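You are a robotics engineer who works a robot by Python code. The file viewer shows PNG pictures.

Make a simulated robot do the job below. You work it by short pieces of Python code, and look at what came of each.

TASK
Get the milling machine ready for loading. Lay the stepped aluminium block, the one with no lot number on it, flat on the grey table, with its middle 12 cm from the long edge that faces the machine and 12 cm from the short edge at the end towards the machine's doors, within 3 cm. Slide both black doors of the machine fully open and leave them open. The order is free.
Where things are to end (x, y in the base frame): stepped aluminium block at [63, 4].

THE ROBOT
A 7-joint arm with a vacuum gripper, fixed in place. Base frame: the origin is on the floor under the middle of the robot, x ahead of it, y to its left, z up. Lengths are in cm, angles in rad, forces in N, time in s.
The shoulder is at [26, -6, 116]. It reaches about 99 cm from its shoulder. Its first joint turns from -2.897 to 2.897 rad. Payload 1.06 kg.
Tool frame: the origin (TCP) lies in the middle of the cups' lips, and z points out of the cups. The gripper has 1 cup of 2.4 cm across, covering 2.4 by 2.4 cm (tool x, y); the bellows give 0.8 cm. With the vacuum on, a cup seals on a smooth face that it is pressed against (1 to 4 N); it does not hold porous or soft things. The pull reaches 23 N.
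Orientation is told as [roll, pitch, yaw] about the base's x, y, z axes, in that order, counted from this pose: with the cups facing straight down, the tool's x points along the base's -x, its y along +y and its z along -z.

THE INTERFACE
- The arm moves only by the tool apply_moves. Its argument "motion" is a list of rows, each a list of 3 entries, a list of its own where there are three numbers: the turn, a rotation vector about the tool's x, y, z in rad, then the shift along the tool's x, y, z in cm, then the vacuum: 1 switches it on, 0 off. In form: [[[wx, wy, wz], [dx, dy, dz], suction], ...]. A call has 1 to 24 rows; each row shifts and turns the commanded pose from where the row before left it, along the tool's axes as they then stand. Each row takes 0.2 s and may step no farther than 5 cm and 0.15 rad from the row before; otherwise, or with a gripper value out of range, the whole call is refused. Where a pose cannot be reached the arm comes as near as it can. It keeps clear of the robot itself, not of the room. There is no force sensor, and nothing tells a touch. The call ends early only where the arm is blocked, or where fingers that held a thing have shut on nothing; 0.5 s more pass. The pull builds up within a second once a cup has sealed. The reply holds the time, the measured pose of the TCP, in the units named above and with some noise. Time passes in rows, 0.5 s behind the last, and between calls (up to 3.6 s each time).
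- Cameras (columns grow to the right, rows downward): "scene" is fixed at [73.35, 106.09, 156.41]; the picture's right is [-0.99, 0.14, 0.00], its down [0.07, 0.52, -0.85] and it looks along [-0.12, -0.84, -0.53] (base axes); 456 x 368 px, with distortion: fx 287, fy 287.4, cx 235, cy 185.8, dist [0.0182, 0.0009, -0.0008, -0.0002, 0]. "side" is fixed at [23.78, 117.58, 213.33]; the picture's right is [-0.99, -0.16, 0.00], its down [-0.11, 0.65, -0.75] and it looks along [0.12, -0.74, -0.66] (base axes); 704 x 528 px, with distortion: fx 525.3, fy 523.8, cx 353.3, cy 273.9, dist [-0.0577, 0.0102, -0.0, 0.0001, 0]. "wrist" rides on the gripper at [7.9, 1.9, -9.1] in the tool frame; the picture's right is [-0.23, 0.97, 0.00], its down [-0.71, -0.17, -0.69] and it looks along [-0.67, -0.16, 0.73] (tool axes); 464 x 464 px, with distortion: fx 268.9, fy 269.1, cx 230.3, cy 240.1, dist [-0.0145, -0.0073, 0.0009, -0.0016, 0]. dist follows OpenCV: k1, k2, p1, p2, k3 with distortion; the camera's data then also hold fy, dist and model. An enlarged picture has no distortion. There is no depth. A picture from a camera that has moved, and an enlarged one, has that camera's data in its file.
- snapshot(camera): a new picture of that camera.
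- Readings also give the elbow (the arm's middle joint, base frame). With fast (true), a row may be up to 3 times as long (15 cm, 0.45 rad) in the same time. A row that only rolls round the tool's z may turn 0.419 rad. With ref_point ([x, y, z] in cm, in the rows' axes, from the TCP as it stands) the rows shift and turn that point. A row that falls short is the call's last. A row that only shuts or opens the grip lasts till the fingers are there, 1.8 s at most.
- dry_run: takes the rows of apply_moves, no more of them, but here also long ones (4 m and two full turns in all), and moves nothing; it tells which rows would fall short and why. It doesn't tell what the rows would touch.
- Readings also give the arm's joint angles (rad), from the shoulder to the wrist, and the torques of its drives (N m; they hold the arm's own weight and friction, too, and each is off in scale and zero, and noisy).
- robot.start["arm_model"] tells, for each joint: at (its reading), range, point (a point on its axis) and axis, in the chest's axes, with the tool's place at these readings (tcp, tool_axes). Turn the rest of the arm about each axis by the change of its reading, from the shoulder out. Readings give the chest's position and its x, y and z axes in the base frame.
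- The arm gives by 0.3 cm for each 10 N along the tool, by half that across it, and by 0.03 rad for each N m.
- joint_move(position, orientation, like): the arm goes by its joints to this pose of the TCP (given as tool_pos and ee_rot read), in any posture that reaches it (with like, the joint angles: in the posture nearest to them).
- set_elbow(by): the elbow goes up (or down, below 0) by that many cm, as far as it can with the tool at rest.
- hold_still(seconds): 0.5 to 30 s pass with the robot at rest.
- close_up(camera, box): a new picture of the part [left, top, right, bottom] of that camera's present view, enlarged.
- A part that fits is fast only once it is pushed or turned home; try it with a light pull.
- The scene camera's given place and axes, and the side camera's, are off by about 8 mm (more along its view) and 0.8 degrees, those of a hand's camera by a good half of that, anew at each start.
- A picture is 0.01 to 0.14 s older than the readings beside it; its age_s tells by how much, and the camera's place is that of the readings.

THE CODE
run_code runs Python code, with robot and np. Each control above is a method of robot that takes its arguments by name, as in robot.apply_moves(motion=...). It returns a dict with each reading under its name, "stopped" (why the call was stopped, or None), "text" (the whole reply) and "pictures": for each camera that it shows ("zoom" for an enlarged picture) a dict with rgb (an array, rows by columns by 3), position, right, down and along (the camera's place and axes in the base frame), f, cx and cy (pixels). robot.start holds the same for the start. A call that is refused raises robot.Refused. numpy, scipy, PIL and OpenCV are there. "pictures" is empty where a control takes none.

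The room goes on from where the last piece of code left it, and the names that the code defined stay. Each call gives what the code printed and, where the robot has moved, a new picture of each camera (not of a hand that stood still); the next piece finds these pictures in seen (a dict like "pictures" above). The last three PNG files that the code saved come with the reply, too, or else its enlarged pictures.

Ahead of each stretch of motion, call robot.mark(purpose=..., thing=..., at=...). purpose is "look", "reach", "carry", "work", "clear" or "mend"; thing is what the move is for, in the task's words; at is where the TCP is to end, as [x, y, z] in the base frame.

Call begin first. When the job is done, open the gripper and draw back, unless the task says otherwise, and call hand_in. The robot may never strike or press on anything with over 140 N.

Request:
begin()

```text
The code runs in /workdir/runs/start0.
time: 0.0
tool_pos: [43.33, -35.16, 131.63]
ee_rot: [0.0, 0.001, 0.0]
joint angles: [0.798, -0.176, -0.031, 2.012, -0.005, 1.304, -0.827]
joint torques: [0.06, -7.12, 0.4, -9.14, -0.8, 0.03, 0.01]
elbow: [23.44, -3.69, 157.41]
chest position: [26.11, -0.15, 116.01]
chest axes: [[1.0, 0.0, -0.0008], [0.0, 1.0, 0.0005], [0.0008, -0.0005, 1.0]]
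at 0 s; pictures: scene, wrist, side
```

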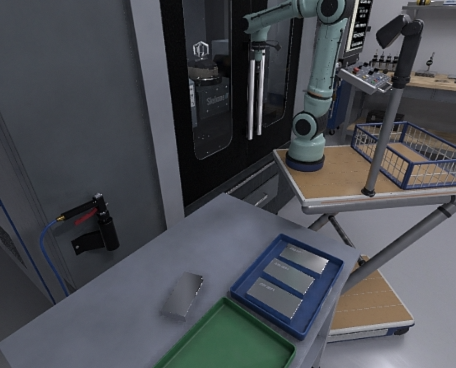

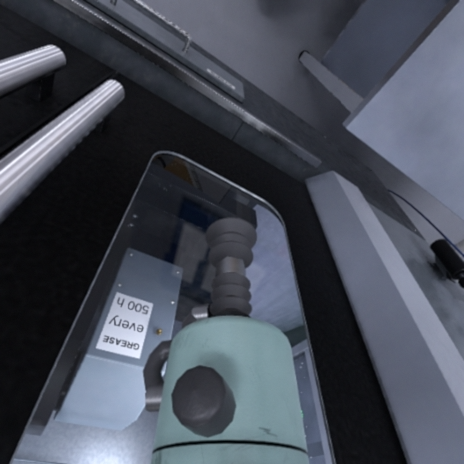

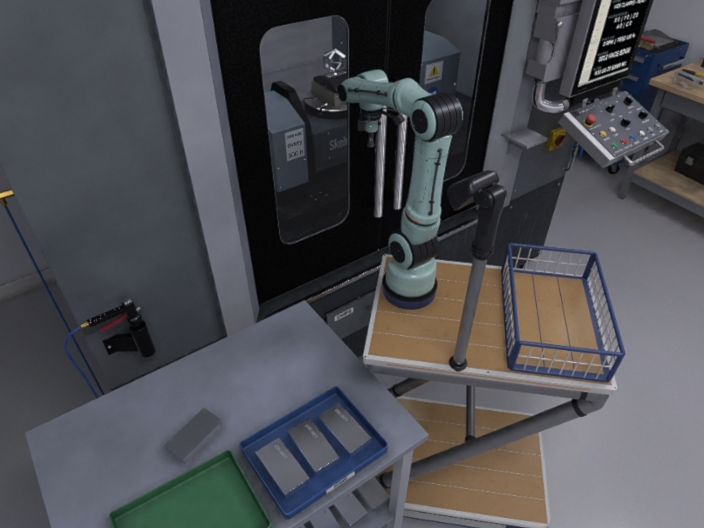

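```python
print(robot.start.keys())
for k,v in robot.start.items():
    if k!='pictures': print(k,v)
for c,p in robot.start['pictures'].items():
    print(c,{k:v for k,v in p.items() if k!='rgb'})
a=robot.close_up(camera='side',box=[140,380,260,470])
b=robot.close_up(camera='scene',box=[145,260,225,330])
c=robot.close_up(camera='side',box=[230,380,400,520])
print(a['pictures']['zoom']['rgb'].shape,{k:v for k,v in a['pictures']['zoom'].items() if k!='rgb'})
print([m for m in dir(robot) if not m.startswith('_')])
```

```text
dict_keys(['stopped', 'text', 'time', 'tool_pos', 'ee_rot', 'joint angles', 'joint torques', 'elbow', 'chest position', 'chest axes', 'pictures', 'arm_model'])
stopped None
text time: 0.0
tool_pos: [43.33, -35.16, 131.63]
ee_rot: [0.0, 0.001, 0.0]
joint angles: [0.798, -0.176, -0.031, 2.012, -0.005, 1.304, -0.827]
joint torques: [0.06, -7.12, 0.4, -9.14, -0.8, 0.03, 0.01]
elbow: [23.44, -3.69, 157.41]
chest position: [26.11, -0.15, 116.01]
chest axes: [[1.0, 0.0, -0.0008], [0.0, 1.0, 0.0005], [0.0008, -0.0005, 1.0]]
time 0.0
tool_pos [43.33, -35.16, 131.63]
ee_rot [0.0, 0.001, 0.0]
joint angles [0.798, -0.176, -0.031, 2.012, -0.005, 1.304, -0.827]
joint torques [0.06, -7.12, 0.4, -9.14, -0.8, 0.03, 0.01]
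elbow [23.44, -3.69, 157.41]
chest position [26.11, -0.15, 116.01]
chest axes [[1.0, 0.0, -0.0008], [0.0, 1.0, 0.0005], [0.0008, -0.0005, 1.0]]
arm_model {'at': [0.79727, -0.17645, -0.03142, 2.01306, -0.00524, 1.30376, -0.82764], 'range': [[-2.86234, 2.86234], [-1.46608, 2.05949], [-2.56563, 2.56563], [0.03491, 2.56563], [-2.86234, 2.86234], [-2.00713, 2.00713], [-3.00197, 3.00197]], 'point': [[-0.08, -5.95, -14.94], [-0.09, -5.94, 0.06], [-1.62, -4.38, 12.26], [-2.57, -3.6, 41.45], [5.79, -12.71, 42.19], [17.07, -35.02, 35.65], [17.09, -35.03, 28.65]], 'axis': [[0.0008, -0.0005, -1.0], [0.7154, 0.6987, 0.0002], [-0.1234, 0.126, 0.9843], [0.7367, 0.6762, 0.0058], [0.6537, -0.71, -0.262], [0.7358, 0.6772, 0.0007], [0.0019, -0.001, -1.0]], 'slides': [False, False, False, False, False, False, False], 'tcp': [17.11, -35.04, 15.85], 'tool_axes': [[-1.0, -0.0007, -0.0019], [-0.0007, 1.0, -0.001], [0.0019, -0.001, -1.0]]}
scene {'position': array([ 73.35, 106.09, 156.41]), 'right': array([-0.9904,  0.1382,  0.    ]), 'down': array([ 0.0729,  0.5221, -0.8498]), 'along': array([-0.1174, -0.8416, -0.5272]), 'f': 287.0, 'cx': 235.0, 'cy': 185.8, 'fy': 287.4, 'dist': array([ 0.0182,  0.0009, -0.0008, -0.0002,  0.    ]), 'model': 'radial', 'age_s': 0.039}
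wrist {'position': array([ 35.47, -33.23, 140.81]), 'right': array([ 2.348e-01,  9.720e-01, -4.000e-04]), 'down': array([ 0.7081, -0.1708,  0.6851]), 'along': array([ 0.6659, -0.161 , -0.7285]), 'f': 268.9, 'cx': 230.3, 'cy': 240.1, 'fy': 269.1, 'dist': array([-0.0145, -0.0073,  0.0009, -0.0016,  0.    ]), 'model': 'radial', 'age_s': 0.054}
side {'position': array([ 23.78, 117.58, 213.33]), 'right': array([-0.9864, -0.1641,  0.    ]), 'down': array([-0.1084,  0.6514, -0.751 ]), 'along': array([ 0.1233, -0.7408, -0.6603]), 'f': 525.3, 'cx': 353.3, 'cy': 273.9, 'fy': 523.8, 'dist': array([-0.0577,  0.0102, -0.    ,  0.0001,  0.    ]), 'model': 'radial', 'age_s': 0.04}
(525, 704, 3) {'position': array([ 23.78, 117.58, 213.33]), 'right': array([-0.9864, -0.1641,  0.    ]), 'down': array([-0.1084,  0.6514, -0.751 ]), 'along': array([ 0.1233, -0.7408, -0.6603]), 'f': 2953.9, 'cx': 1225.6, 'cy': -600.8, 'age_s': 0.04}
['Refused', 'start']
at 0 s; pictures: 002_zoom.png, 003_zoom.png, 004_zoom.png
```

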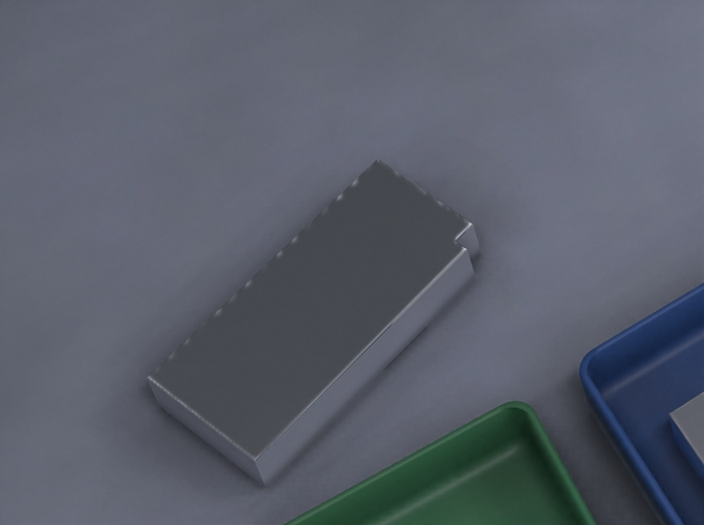

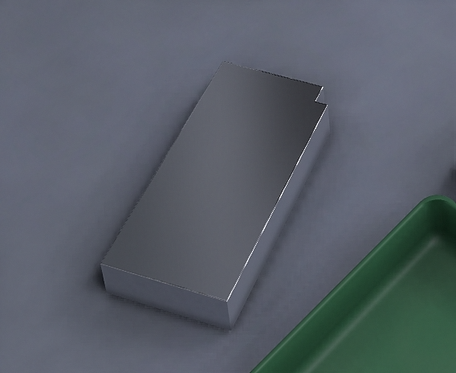

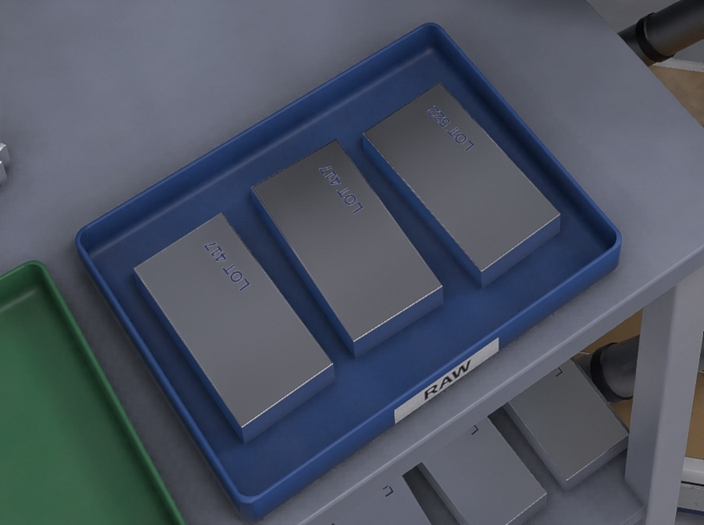

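```python
import cv2, pickle
from PIL import Image
from scipy.spatial.transform import Rotation as Rot
def ray(p,u,v):
    if 'dist' in p:
        K=np.array([[p['f'],0,p['cx']],[0,p.get('fy',p['f']),p['cy']],[0,0,1.]])
        x,y=cv2.undistortPoints(np.array([[[u,v]]],float),K,np.array(p['dist'],float))[0,0]
    else:
        x=(u-p['cx'])/p['f']; y=(v-p['cy'])/p.get('fy',p['f'])
    d=x*np.array(p['right'])+y*np.array(p['down'])+np.array(p['along'])
    return np.array(p['position'],float), d/np.linalg.norm(d)
def proj(p,X):
    X=np.array(X,float)-p['position']
    x,y,z=X@p['right'],X@p['down'],X@p['along']
    x=x/z;y=y/z
    if 'dist' in p:
        k1,k2,p1,p2,k3=p['dist']; r2=x*x+y*y
        s=1+k1*r2+k2*r2*r2+k3*r2**3
        x,y=x*s+2*p1*x*y+p2*(r2+2*x*x), y*s+p1*(r2+2*y*y)+2*p2*x*y
    return np.stack([p['f']*x+p['cx'],p.get('fy',p['f'])*y+p['cy']],-1)
def tri(*rays):
    A=np.zeros((3,3));b=np.zeros(3)
    for o,d in rays:
        M=np.eye(3)-np.outer(d,d);A+=M;b+=M@o
    X=np.linalg.solve(A,b)
    return X,[np.linalg.norm(np.cross(X-o,d)) for o,d in rays]
def onz(p,u,v,z):
    o,d=ray(p,u,v); return o+d*(z-o[2])/d[2]
def zoom(cam,box):
    return robot.close_up(camera=cam,box=box)['pictures']['zoom']
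np.set_printoptions(precision=3,suppress=True)
S=robot.start['pictures']
A=a['pictures']['zoom'];B=b['pictures']['zoom']
for pa,pb in [((377,160),(224,62)),((471,224),(323,87)),((465,248),(327,104)),((256,458),(227,301)),((149,377),(101,265)),((264,485),(231,329))]:
    print(tri(ray(A,*pa),ray(B,*pb)))
z1=zoom('side',[330,90,450,230])
z2=zoom('scene',[215,35,295,150])
z3=zoom('wrist',[0,20,200,240])
```

```text
(array([81.311, 37.606, 82.209]), [np.float64(0.8137165626483407), np.float64(0.8137165626483608)])
(array([75.238, 40.418, 82.175]), [np.float64(0.7763148294686746), np.float64(0.776314829468688)])
(array([75.04 , 41.821, 82.236]), [np.float64(0.758208436219874), np.float64(0.7582084362198898)])
(array([80.816, 54.395, 82.45 ]), [np.float64(0.6712779790774593), np.float64(0.6712779790774412)])
(array([87.693, 51.147, 82.268]), [np.float64(0.701547838575653), np.float64(0.7015478385756483)])
(array([80.781, 54.659, 80.395]), [np.float64(0.6769990202401374), np.float64(0.6769990202401307)])
at 0 s; pictures: 005_zoom.png, 006_zoom.png, 007_zoom.png
```

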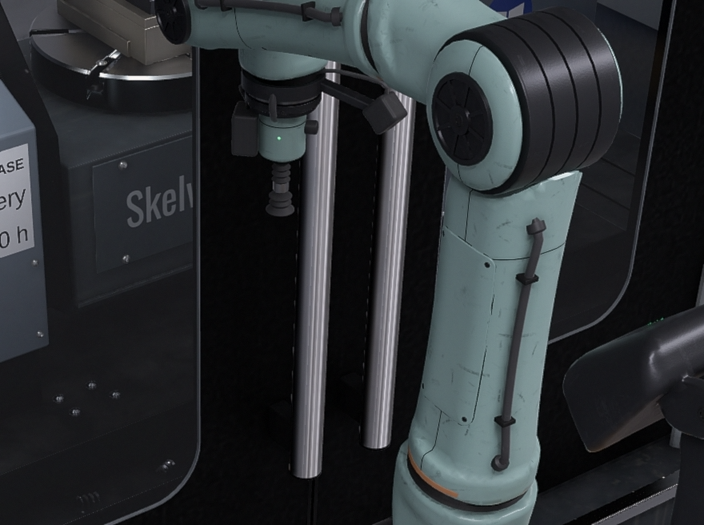

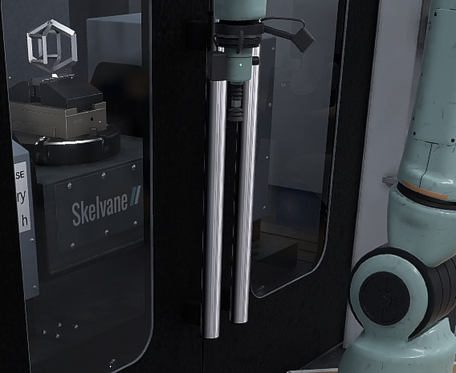

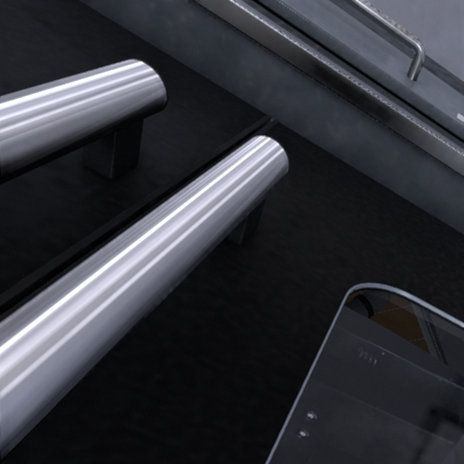

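```python
def show(p,name,g=0.5,s=1.0):
    im=(255*(p['rgb']/255.)**g).astype(np.uint8)
    if s!=1: im=cv2.resize(im,None,fx=s,fy=s,interpolation=cv2.INTER_CUBIC)
    Image.fromarray(im).save(name)
z4=zoom('side',[140,0,620,360])
z5=zoom('scene',[120,0,400,225])
z6=zoom('wrist',[0,0,464,464])
show(z4,'a.png',0.5,1.6);show(z5,'b.png',0.5,2.4);show(z6,'c.png',0.5,2)
```

```text
at 0 s; pictures: a.png, b.png, c.png
```

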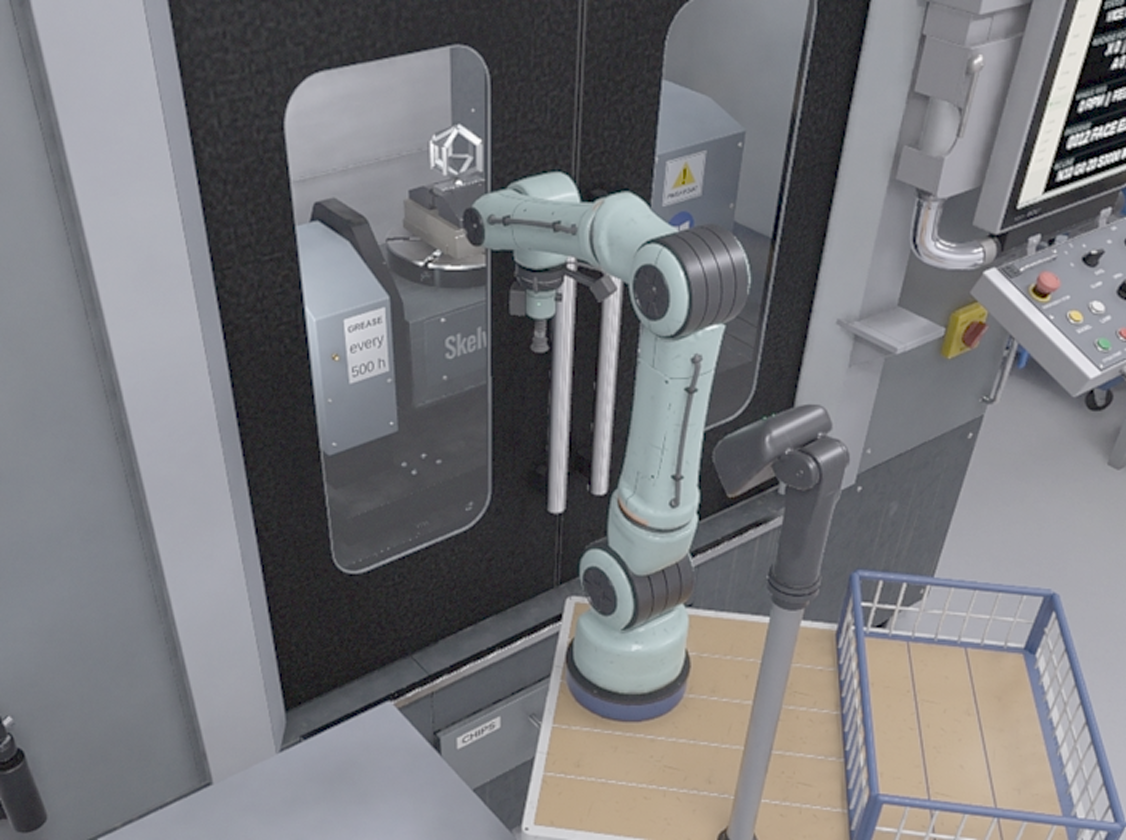

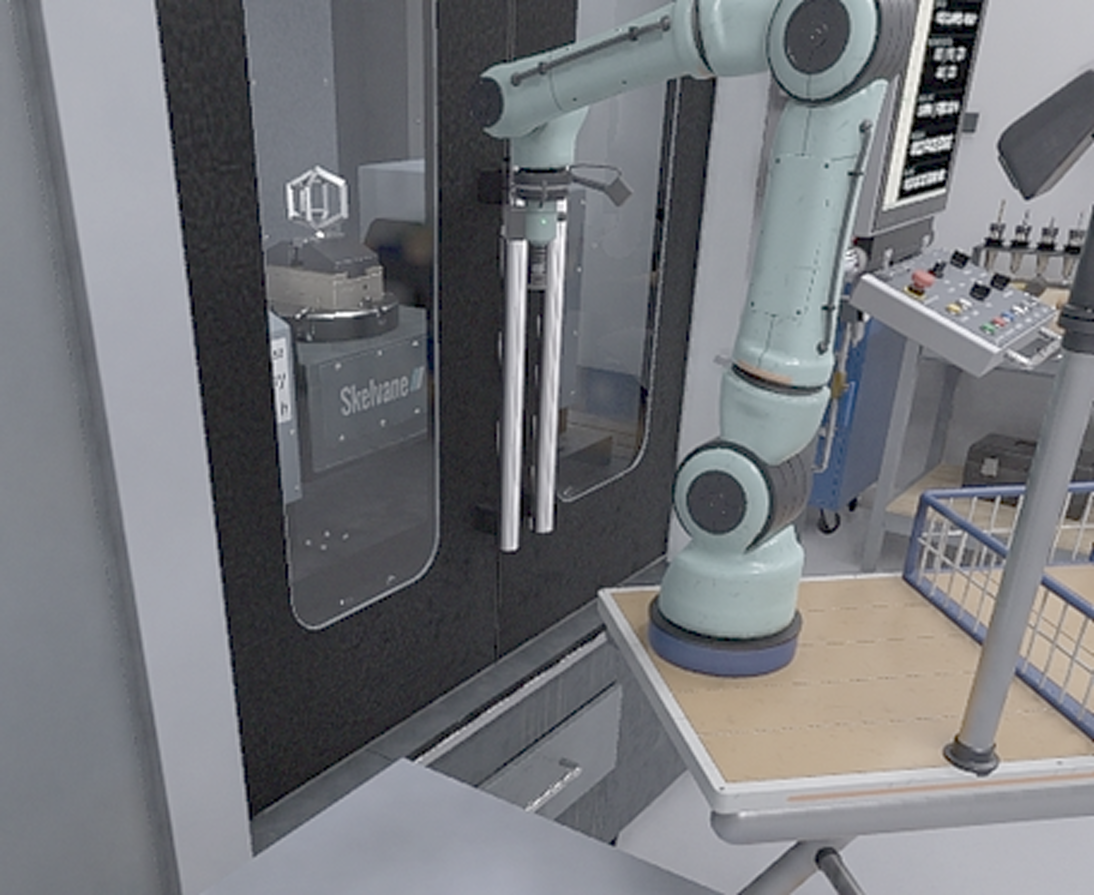

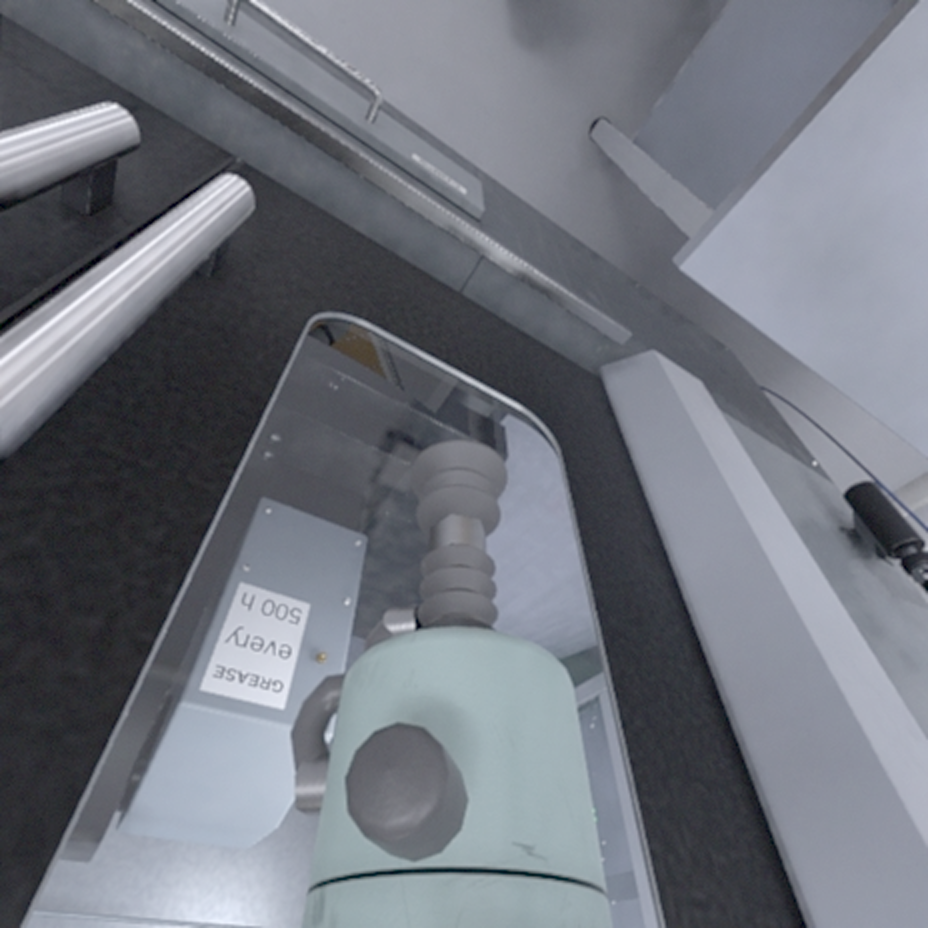

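```python
z7=zoom('side',[240,240,400,360])
z8=zoom('scene',[170,150,290,247])
z9=zoom('wrist',[180,20,380,220])
show(z7,'a.png',0.5,1.5);show(z8,'b.png',0.5,2);show(z9,'c.png',0.5,2)
```

```text
at 0 s; pictures: a.png, b.png, c.png
```

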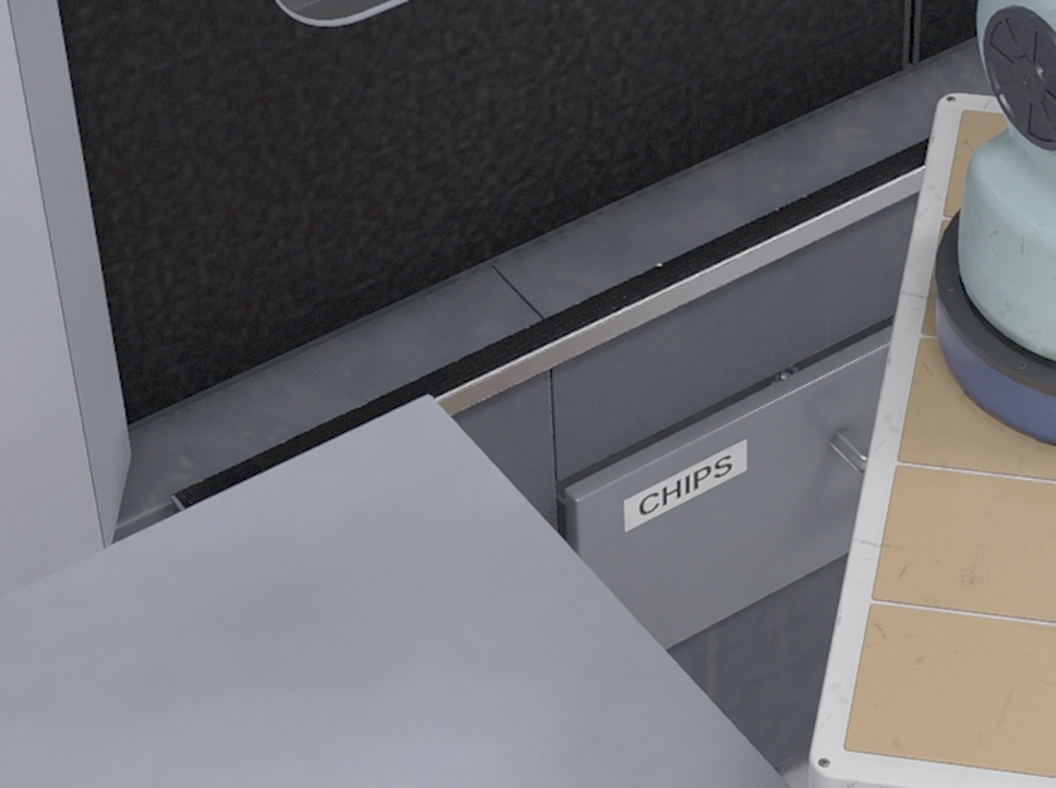

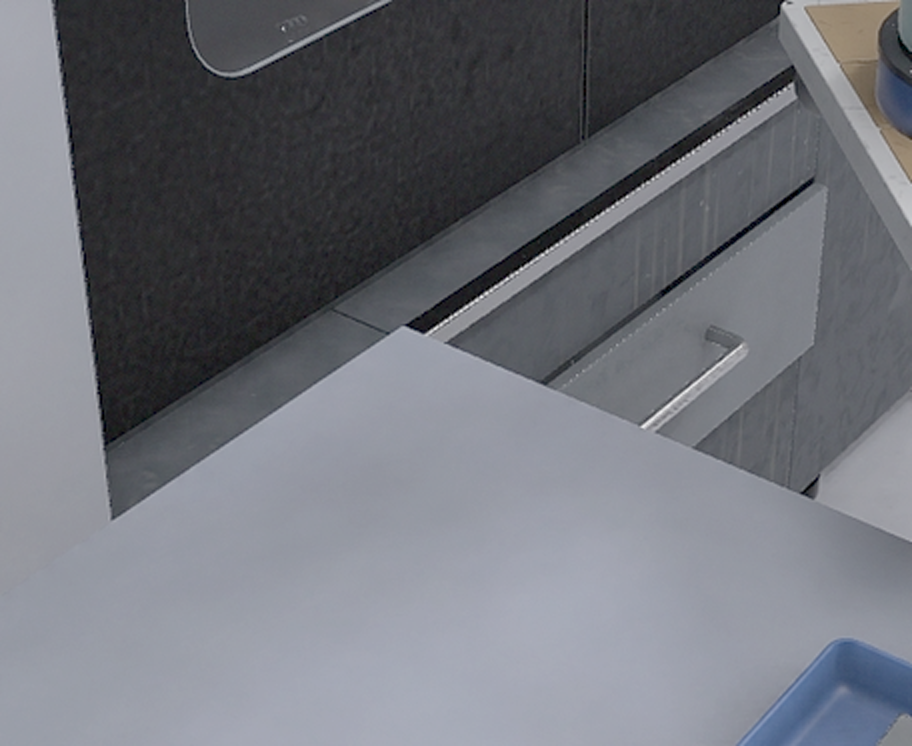

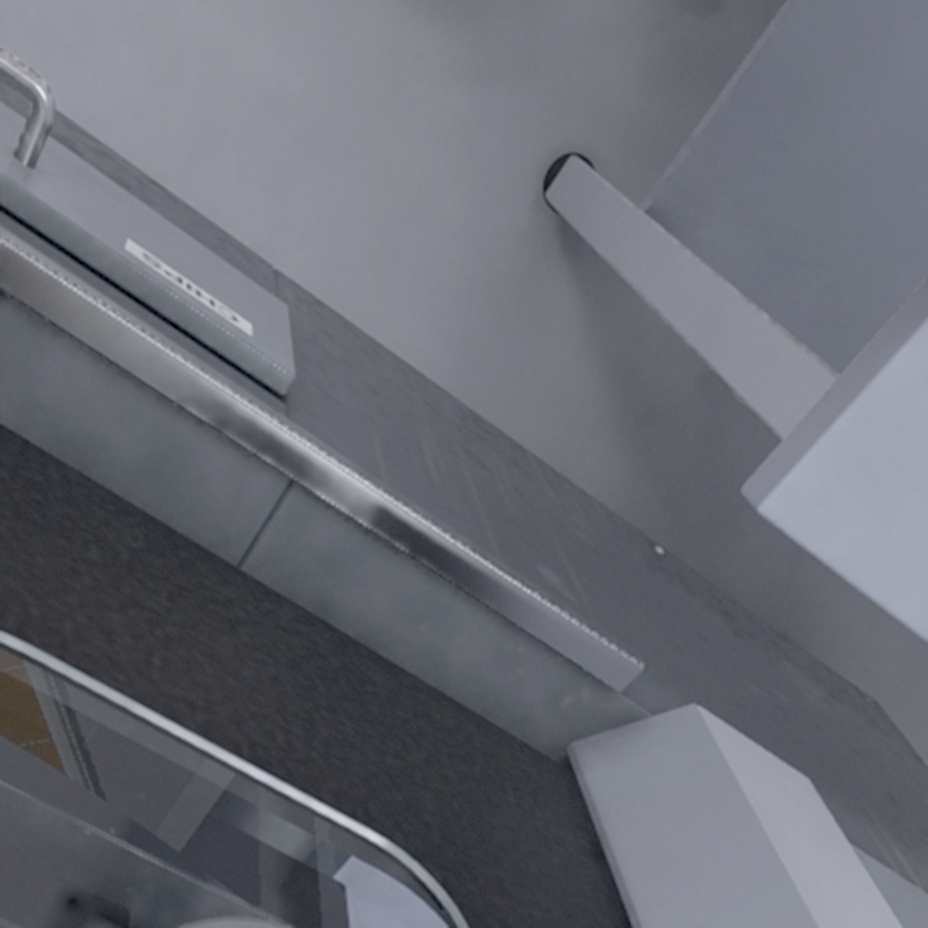

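```python
z10=zoom('side',[325,60,445,160])
z11=zoom('scene',[230,0,306,76])
z12=zoom('side',[255,100,375,190])
show(z10,'a.png',0.5,1.5);show(z11,'b.png',0.5,2.5);show(z12,'c.png',0.6,1.5)
T=robot.start['tool_pos']
print(proj(z10,T)*1.5,proj(z11,T)*2.5,proj(z6,T)*2)
```

```text
[419.058 708.408] [429.929 842.576] [455.679 466.5  ]
at 0 s; pictures: a.png, b.png, c.png
```

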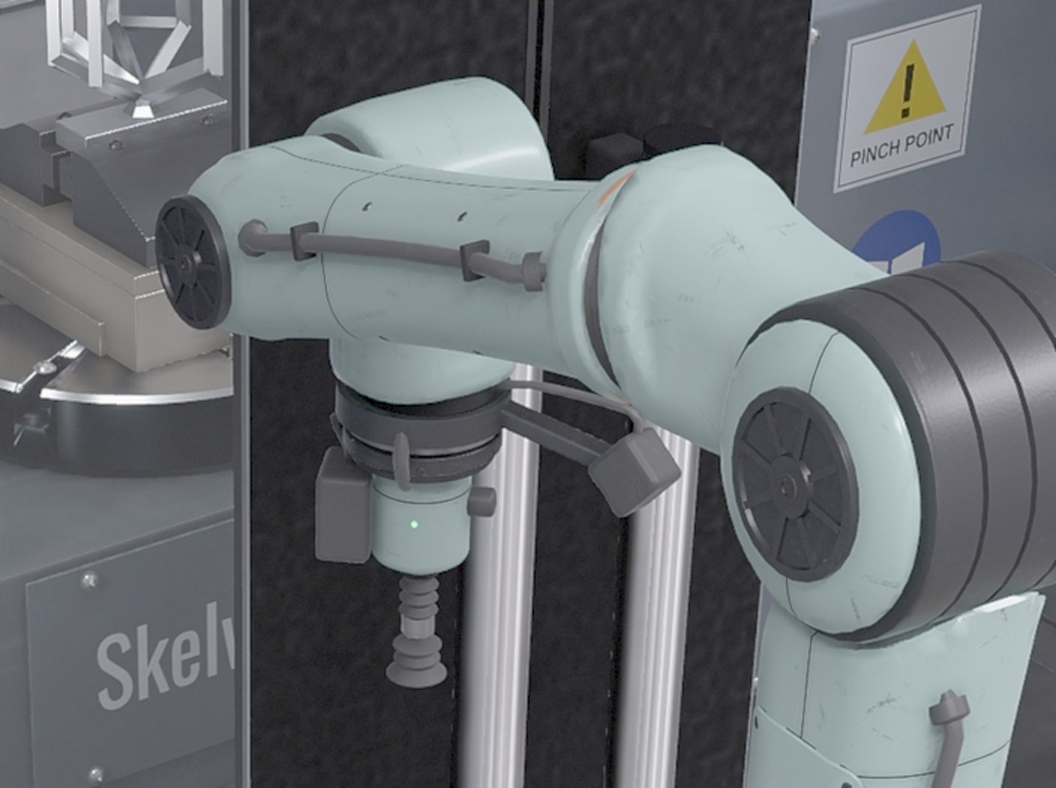

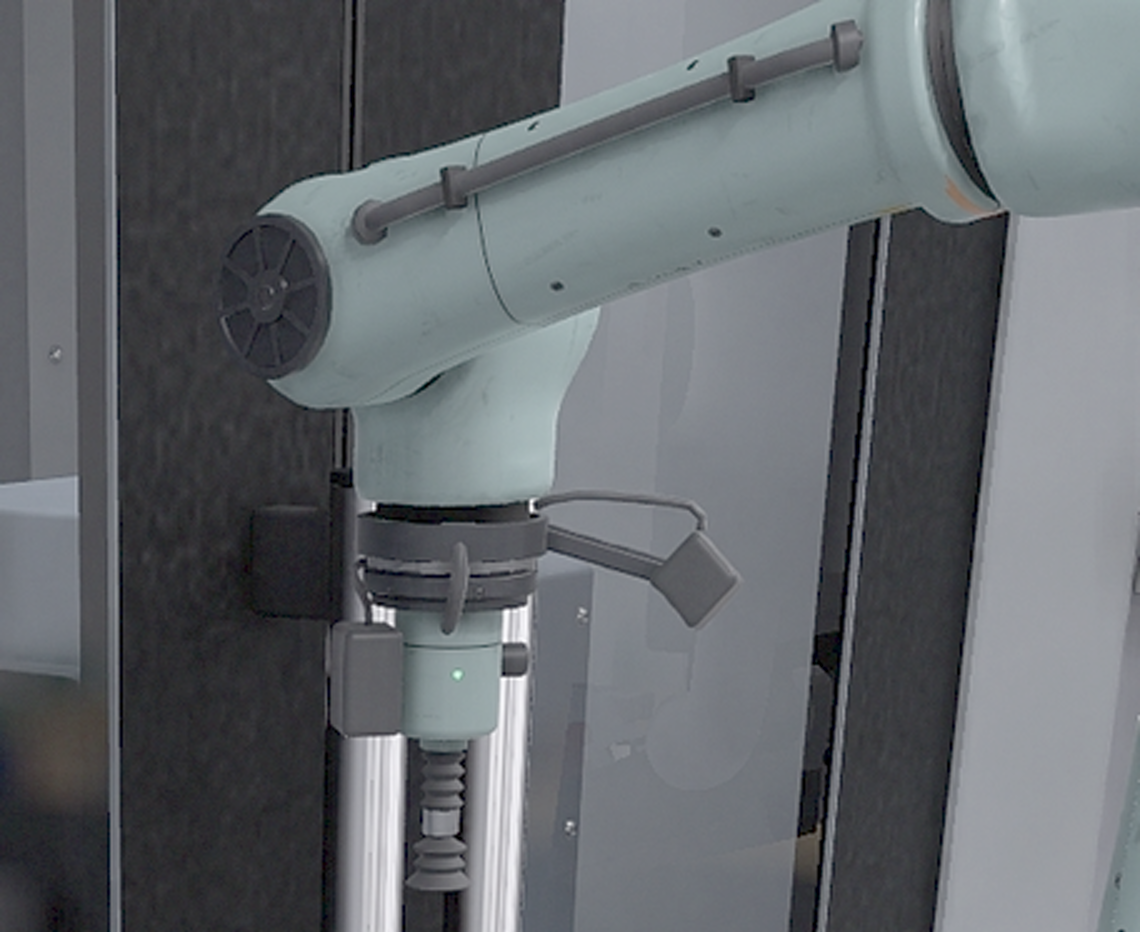

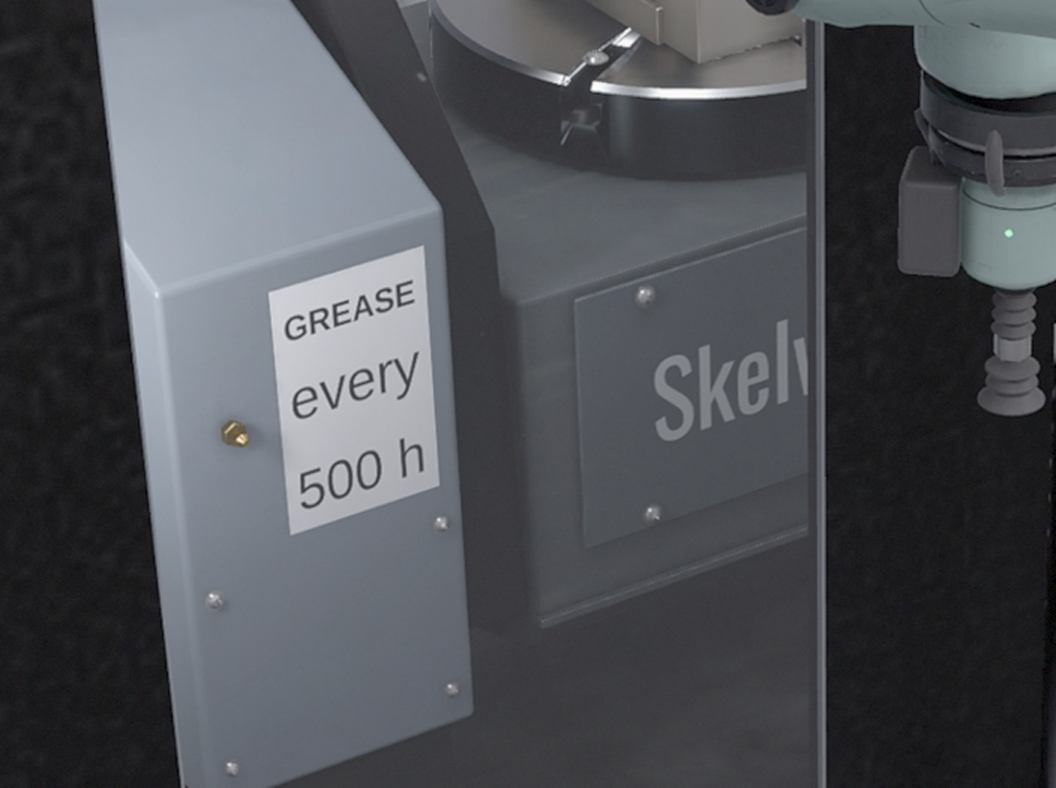

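```python
z13=zoom('side',[320,330,480,480])
z14=zoom('scene',[255,180,375,290])
z15=zoom('wrist',[80,235,200,370])
show(z13,'a.png',0.7,1.5);show(z14,'b.png',0.7,2.5);show(z15,'c.png',0.7,2)
```

```text
at 0 s; pictures: a.png, b.png, c.png
```

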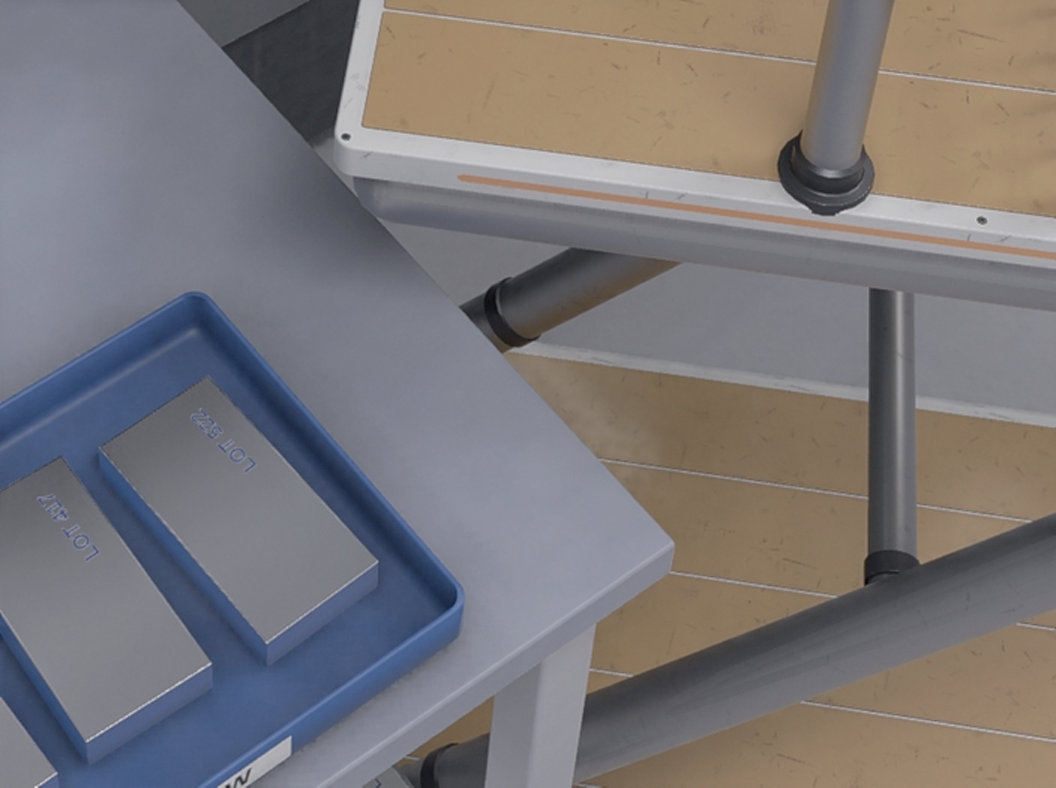

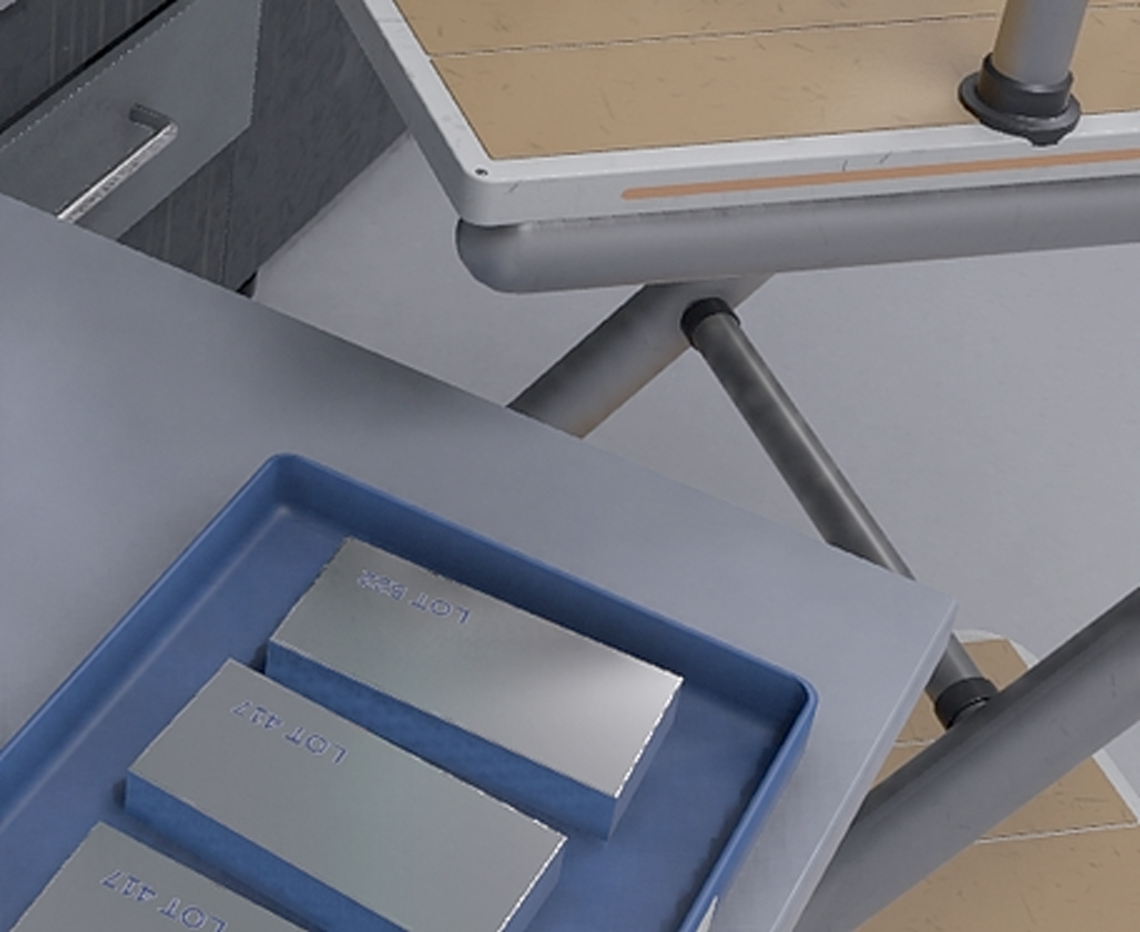

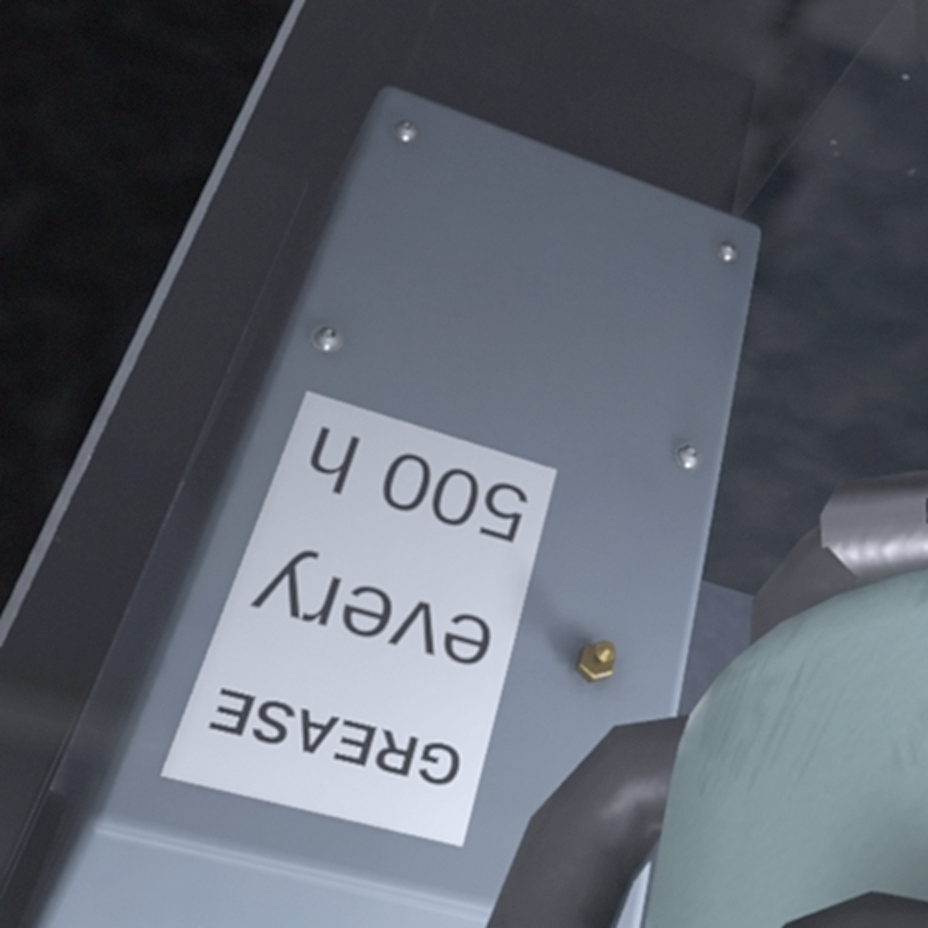

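```python
z16=zoom('side',[360,220,480,320])
z17=zoom('scene',[265,100,350,180])
z18=zoom('side',[0,380,160,520])
show(z16,'a.png',0.6,1.5);show(z17,'b.png',0.6,2.5);show(z18,'c.png',0.7,1.5)
```

```text
at 0 s; pictures: a.png, b.png, c.png
```

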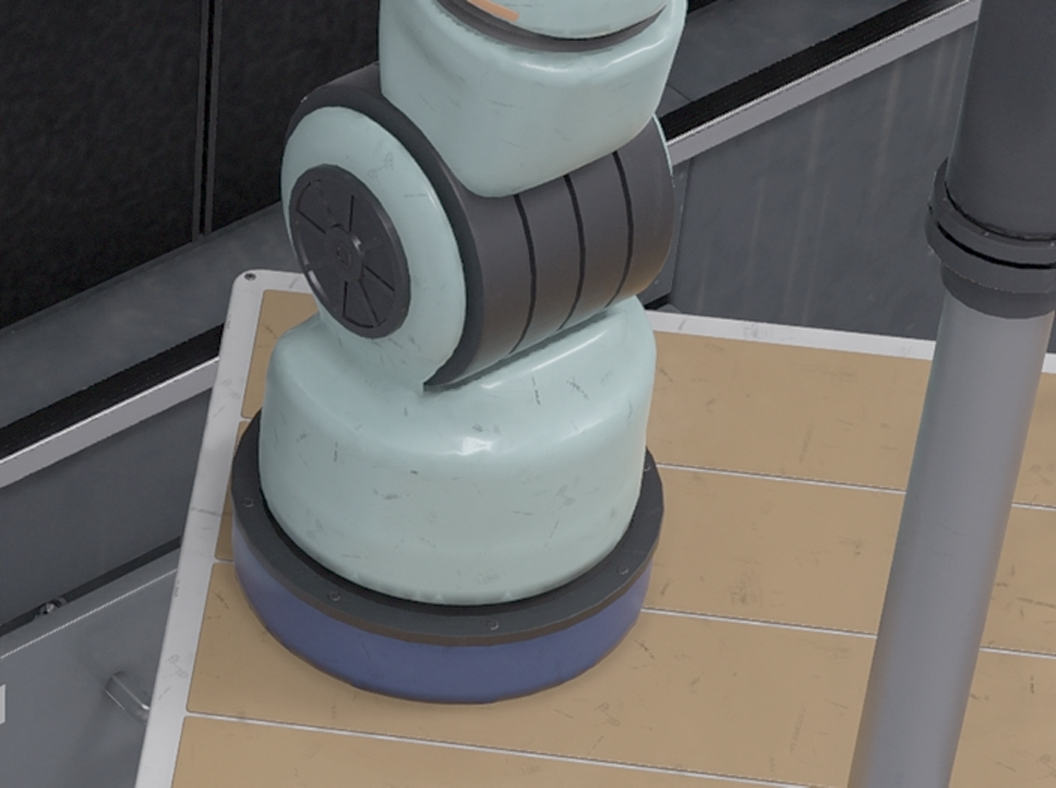

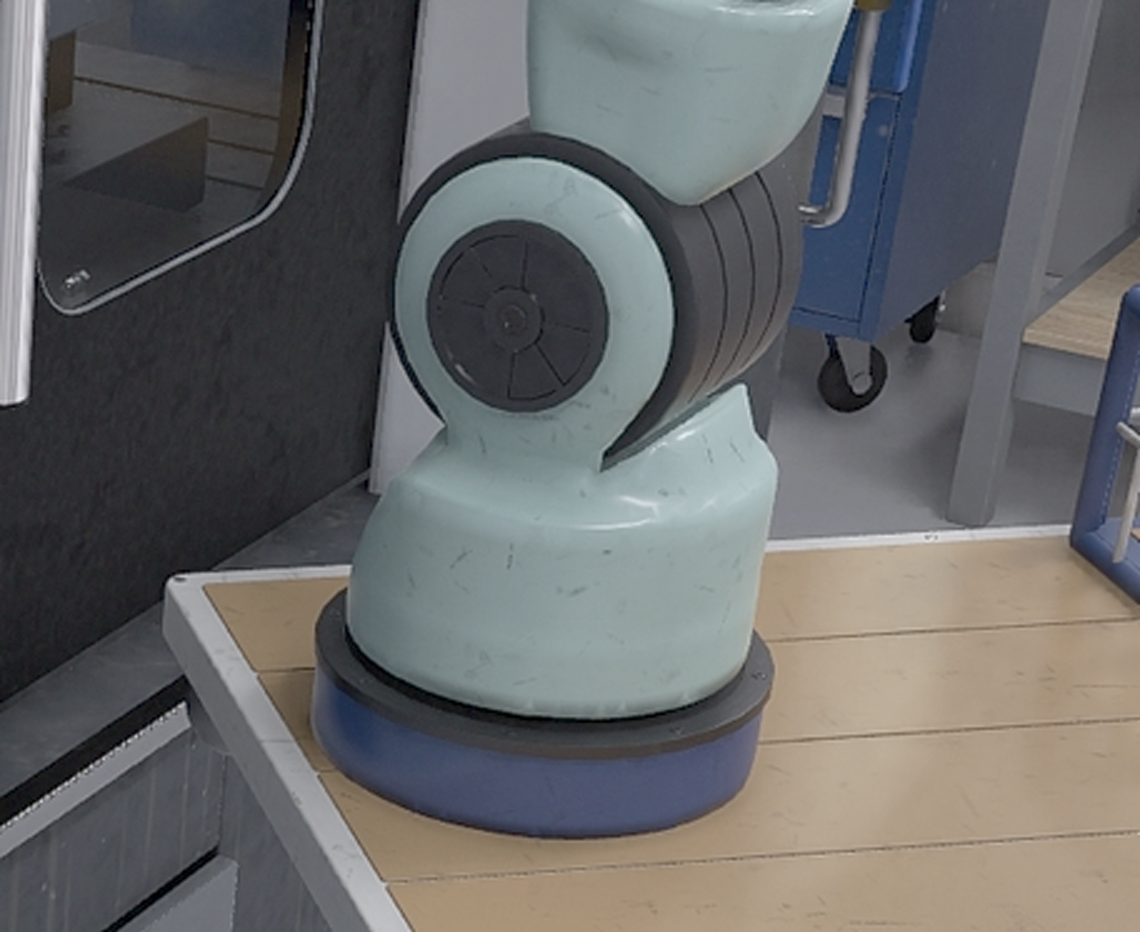

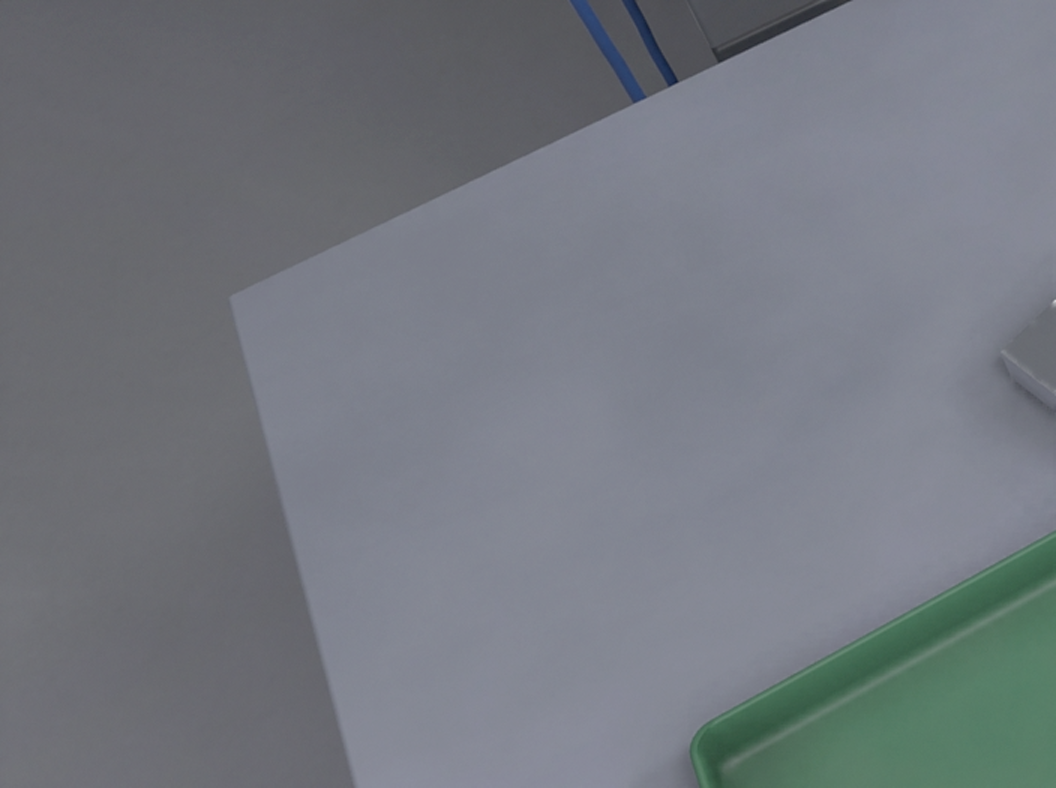

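```python
from scipy.optimize import least_squares
AM=robot.start['arm_model']; CP=np.array(robot.start['chest position']); CA=np.array(robot.start['chest axes']).T
JP=np.array(AM['point'])@CA.T+CP; JA=np.array(AM['axis'])@CA.T
print(JP, np.array(AM['tcp'])@CA.T+CP)
obs=[]
def ob(name,cam,p,u,v,s=1.0,w=1.0):
    obs.append((name,cam,{k:v for k,v in p.items() if k!='rgb'},(u+0.5)/s-0.5,(v+0.5)/s-0.5,w))
for i,(pa,pb) in enumerate([((377,160),(224,62)),((471,224),(323,87)),((465,248),(327,104)),((256,458),(227,301)),((149,377),(101,265)),((264,485),(231,329))]):
    ob('b%d'%i,'side',A,*pa);ob('b%d'%i,'scene',B,*pb)
ob('tcp0','side',z10,416,671,1.5);ob('tcp0','scene',z11,437.5,882,2.5)
ob('j6','side',z10,185,263,1.5);ob('j6','scene',z11,265,295,2.5)
ob('j4','side',z10,787,486,1.5);ob('j4','scene',z5,816,37,2.4,0.5)
ob('j2','side',z16,343,252,1.5);ob('j2','scene',z17,511,319,2.5)
ob('led','side',z10,414,524,1.5);ob('led','scene',z11,457.5,674,2.5)
ob('t0','side',z7,430,395,1.5);ob('t0','scene',z8,403,326,2);ob('t0','wrist',z9,758,509,2)
ob('t1','side',z13,674,543,1.5);ob('t1','scene',z14,955,600,2.5)
ob('s0','side',z13,346,136,1.5);ob('s0','scene',z14,481,172,2.5)
ob('s1','side',z16,249,276,1.5);ob('s1','scene',z17,180,578,2.5)
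ob('r0','side',z13,378,562,1.5);ob('r0','scene',z14,682,679,2.5)
ob('r1','side',z13,267,644,1.5);ob('r1','scene',z14,615,798,2.5)
ob('r2','side',z13,100,449,1.5);ob('r2','scene',z14,270,640,2.5)
ob('sill','side',z7,494,265,1.5);ob('sill','scene',z8,333,309,2);ob('sill','wrist',z9,240,567,2)
ob('seam','side',z7,911,64,1.5,.5);ob('seam','scene',z8,584,140,2,.5);ob('seam','wrist',z3,272,120,1,.5)
for i,(pa,pb) in enumerate([((269,292),(463,846)),((424,246),(161,775)),((439,485),(308,391)),((291,535),(556,469)),((451,689),(406,131)),((232,768),(728,252))]):
    ob('g%d'%i,'side',z12,*pa,1.5);ob('g%d'%i,'wrist',z15,*pb,2)
ob('c0','side',z7,624,501,1.5);ob('c0','wrist',z9,252,336,2)
ob('c1','side',z7,747,470,1.5);ob('c1','wrist',z9,127,238,2)
ob('hL','side',z1,305,470,1,.3);ob('hL','scene',z2,210,335,1,.3);ob('hL','wrist',z3,265,160,1,.1)
ob('hR','side',z1,376,441,1,.3);ob('hR','scene',z2,238.5,320,1,.3);ob('hR','wrist',z3,139,86,1,.1)
known={'tcp0':(np.array(robot.start['tool_pos']),0.1)}
cams=['scene','side','wrist']
def corr(p,x):
    Rm=np.stack([p['right'],p['down'],p['along']],1)
    q=dict(p); q['position']=p['position']+Rm@x[3:6]
    R2=Rm@Rot.from_rotvec(x[:3]).as_matrix()
    q['right'],q['down'],q['along']=R2.T
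    return q
def extra(P):
    r=[]
    for n,j in (('j2',1),('j4',3),('j6',5)):
        r+=list(np.cross(P[n]-JP[j],JA[j])/0.25)
    r+=[(P['t0'][2]-P['t1'][2])/0.1,(P['s0'][2]-P['s1'][2])/0.1,(P['s0'][0]-P['s1'][0])/0.1,(P['g0'][2]-P['g1'][2])/0.05]
    r+=list((P['g0']-P['g3'])[:2]/0.05)
    return r
def BA(verbose=True):
    global CX,PT
    names=sorted({o[0] for o in obs})
    X0=[]
    for n in names:
        if n in known: X0.append(known[n][0])
        else: X0.append(tri(*[ray(o[2],o[3],o[4]) for o in obs if o[0]==n])[0])
    def res(x,split=False):
        C={c:x[6*i:6*i+6] for i,c in enumerate(cams)}
        P={n:x[18+3*i:21+3*i] for i,n in enumerate(names)}
        r=[]
        for n,c,p,u,v,w in obs:
            r+=list((proj(corr(p,C[c]),P[n])-[u,v])/p['f']/(0.0005 if c!='wrist' else 0.0012)*w)
        if split: return C,P,np.array(r).reshape(-1,2)
        for c in cams:
            k=0.6 if c=='wrist' else 1
            r+=list(C[c][:3]/(0.009*k))+list(C[c][3:]/(np.array([.5,.5,.9])*k))
        for n,(X,s) in known.items(): r+=list((P[n]-X)/s)
        return np.array(r+extra(P))
    sol=least_squares(res,np.r_[np.zeros(18),np.ravel(X0)],loss='soft_l1',f_scale=2)
    CX,PT,r=res(sol.x,True)
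    if verbose:
        for c in cams: print(c,CX[c])
        for n in names: print(n,PT[n],[np.round(np.linalg.norm(r[i]),1).item() for i,o in enumerate(obs) if o[0]==n])
        print(sol.cost)
BA()
def C(p,cam): return corr(p,CX[cam])
print(proj(C(z6,'wrist'),T)*2)
print(onz(C(z18,'side'),231/1.5,297/1.5,PT['t0'][2]))
```

```text
[[ 26.018  -6.093 101.067]
 [ 26.02   -6.09  116.067]
 [ 24.5    -4.536 128.269]
 [ 23.573  -3.771 157.46 ]
 [ 31.934 -12.881 158.189]
 [ 43.209 -35.188 151.629]
 [ 43.223 -35.194 144.629]] [ 43.233 -35.198 131.829]
scene [ 0.005 -0.004 -0.002  0.249 -0.279 -1.023]
side [-0.007  0.002 -0.001 -0.114  0.087  0.654]
wrist [ 0.001 -0.001 -0.001  0.002 -0.215 -0.789]
b0 [81.003 38.253 82.568] [0.0, 0.0]
b1 [74.943 41.019 82.513] [0.0, 0.0]
b2 [74.751 42.39  82.54 ] [0.2, 0.1]
b3 [80.639 54.633 82.195] [0.2, 0.1]
b4 [87.551 51.398 82.029] [0.2, 0.1]
b5 [80.613 54.875 80.078] [0.4, 0.2]
c0 [ 57.516 -37.262  47.005] [0.2, 0.2]
c1 [ 50.366 -44.39   43.93 ] [0.3, 0.2]
g0 [ 80.005 -61.575 119.728] [0.3, 0.1]
g1 [ 74.276 -67.201 119.724] [0.3, 0.1]
g2 [ 74.333 -67.177 107.667] [0.1, 0.1]
g3 [ 80.006 -61.576 107.651] [0.1, 0.1]
g4 [ 74.419 -67.238  96.558] [0.4, 0.3]
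g5 [ 83.02  -58.524  96.689] [0.2, 0.1]
hL [ 42.36  -55.763  89.752] [0.3, 0.4, 0.4]
hR [ 35.387 -62.804  89.612] [0.3, 0.2, 0.3]
j2 [ 30.699  -1.502 115.927] [0.2, 0.2]
j4 [ 27.581  -0.151 157.485] [0.6, 0.8]
j6 [ 51.524 -27.63  151.595] [0.5, 0.4]
led [ 43.343 -33.073 139.215] [0.2, 0.2]
r0 [31.484 39.984 82.805] [0.2, 0.1]
r1 [36.559 45.53  82.711] [0.4, 0.3]
r2 [47.65  35.515 82.704] [0.6, 0.4]
s0 [35.961 23.009 96.924] [0.1, 0.0]
s1 [ 35.942 -22.419  96.925] [0.2, 0.2]
seam [ 42.312 -63.66   65.433] [0.2, 1.3, 0.9]
sill [ 66.248 -40.266  64.209] [0.7, 0.4, 0.4]
t0 [ 63.054 -13.004  79.709] [0.4, 0.2, 0.4]
t1 [15.779 34.311 79.704] [0.1, 0.1]
tcp0 [ 43.354 -35.158 131.651] [0.2, 0.3]
7.432616491837258
[456.458 476.703]
[130.506  53.999  79.709]
at 0 s; pictures: none, as the robot has not moved
```

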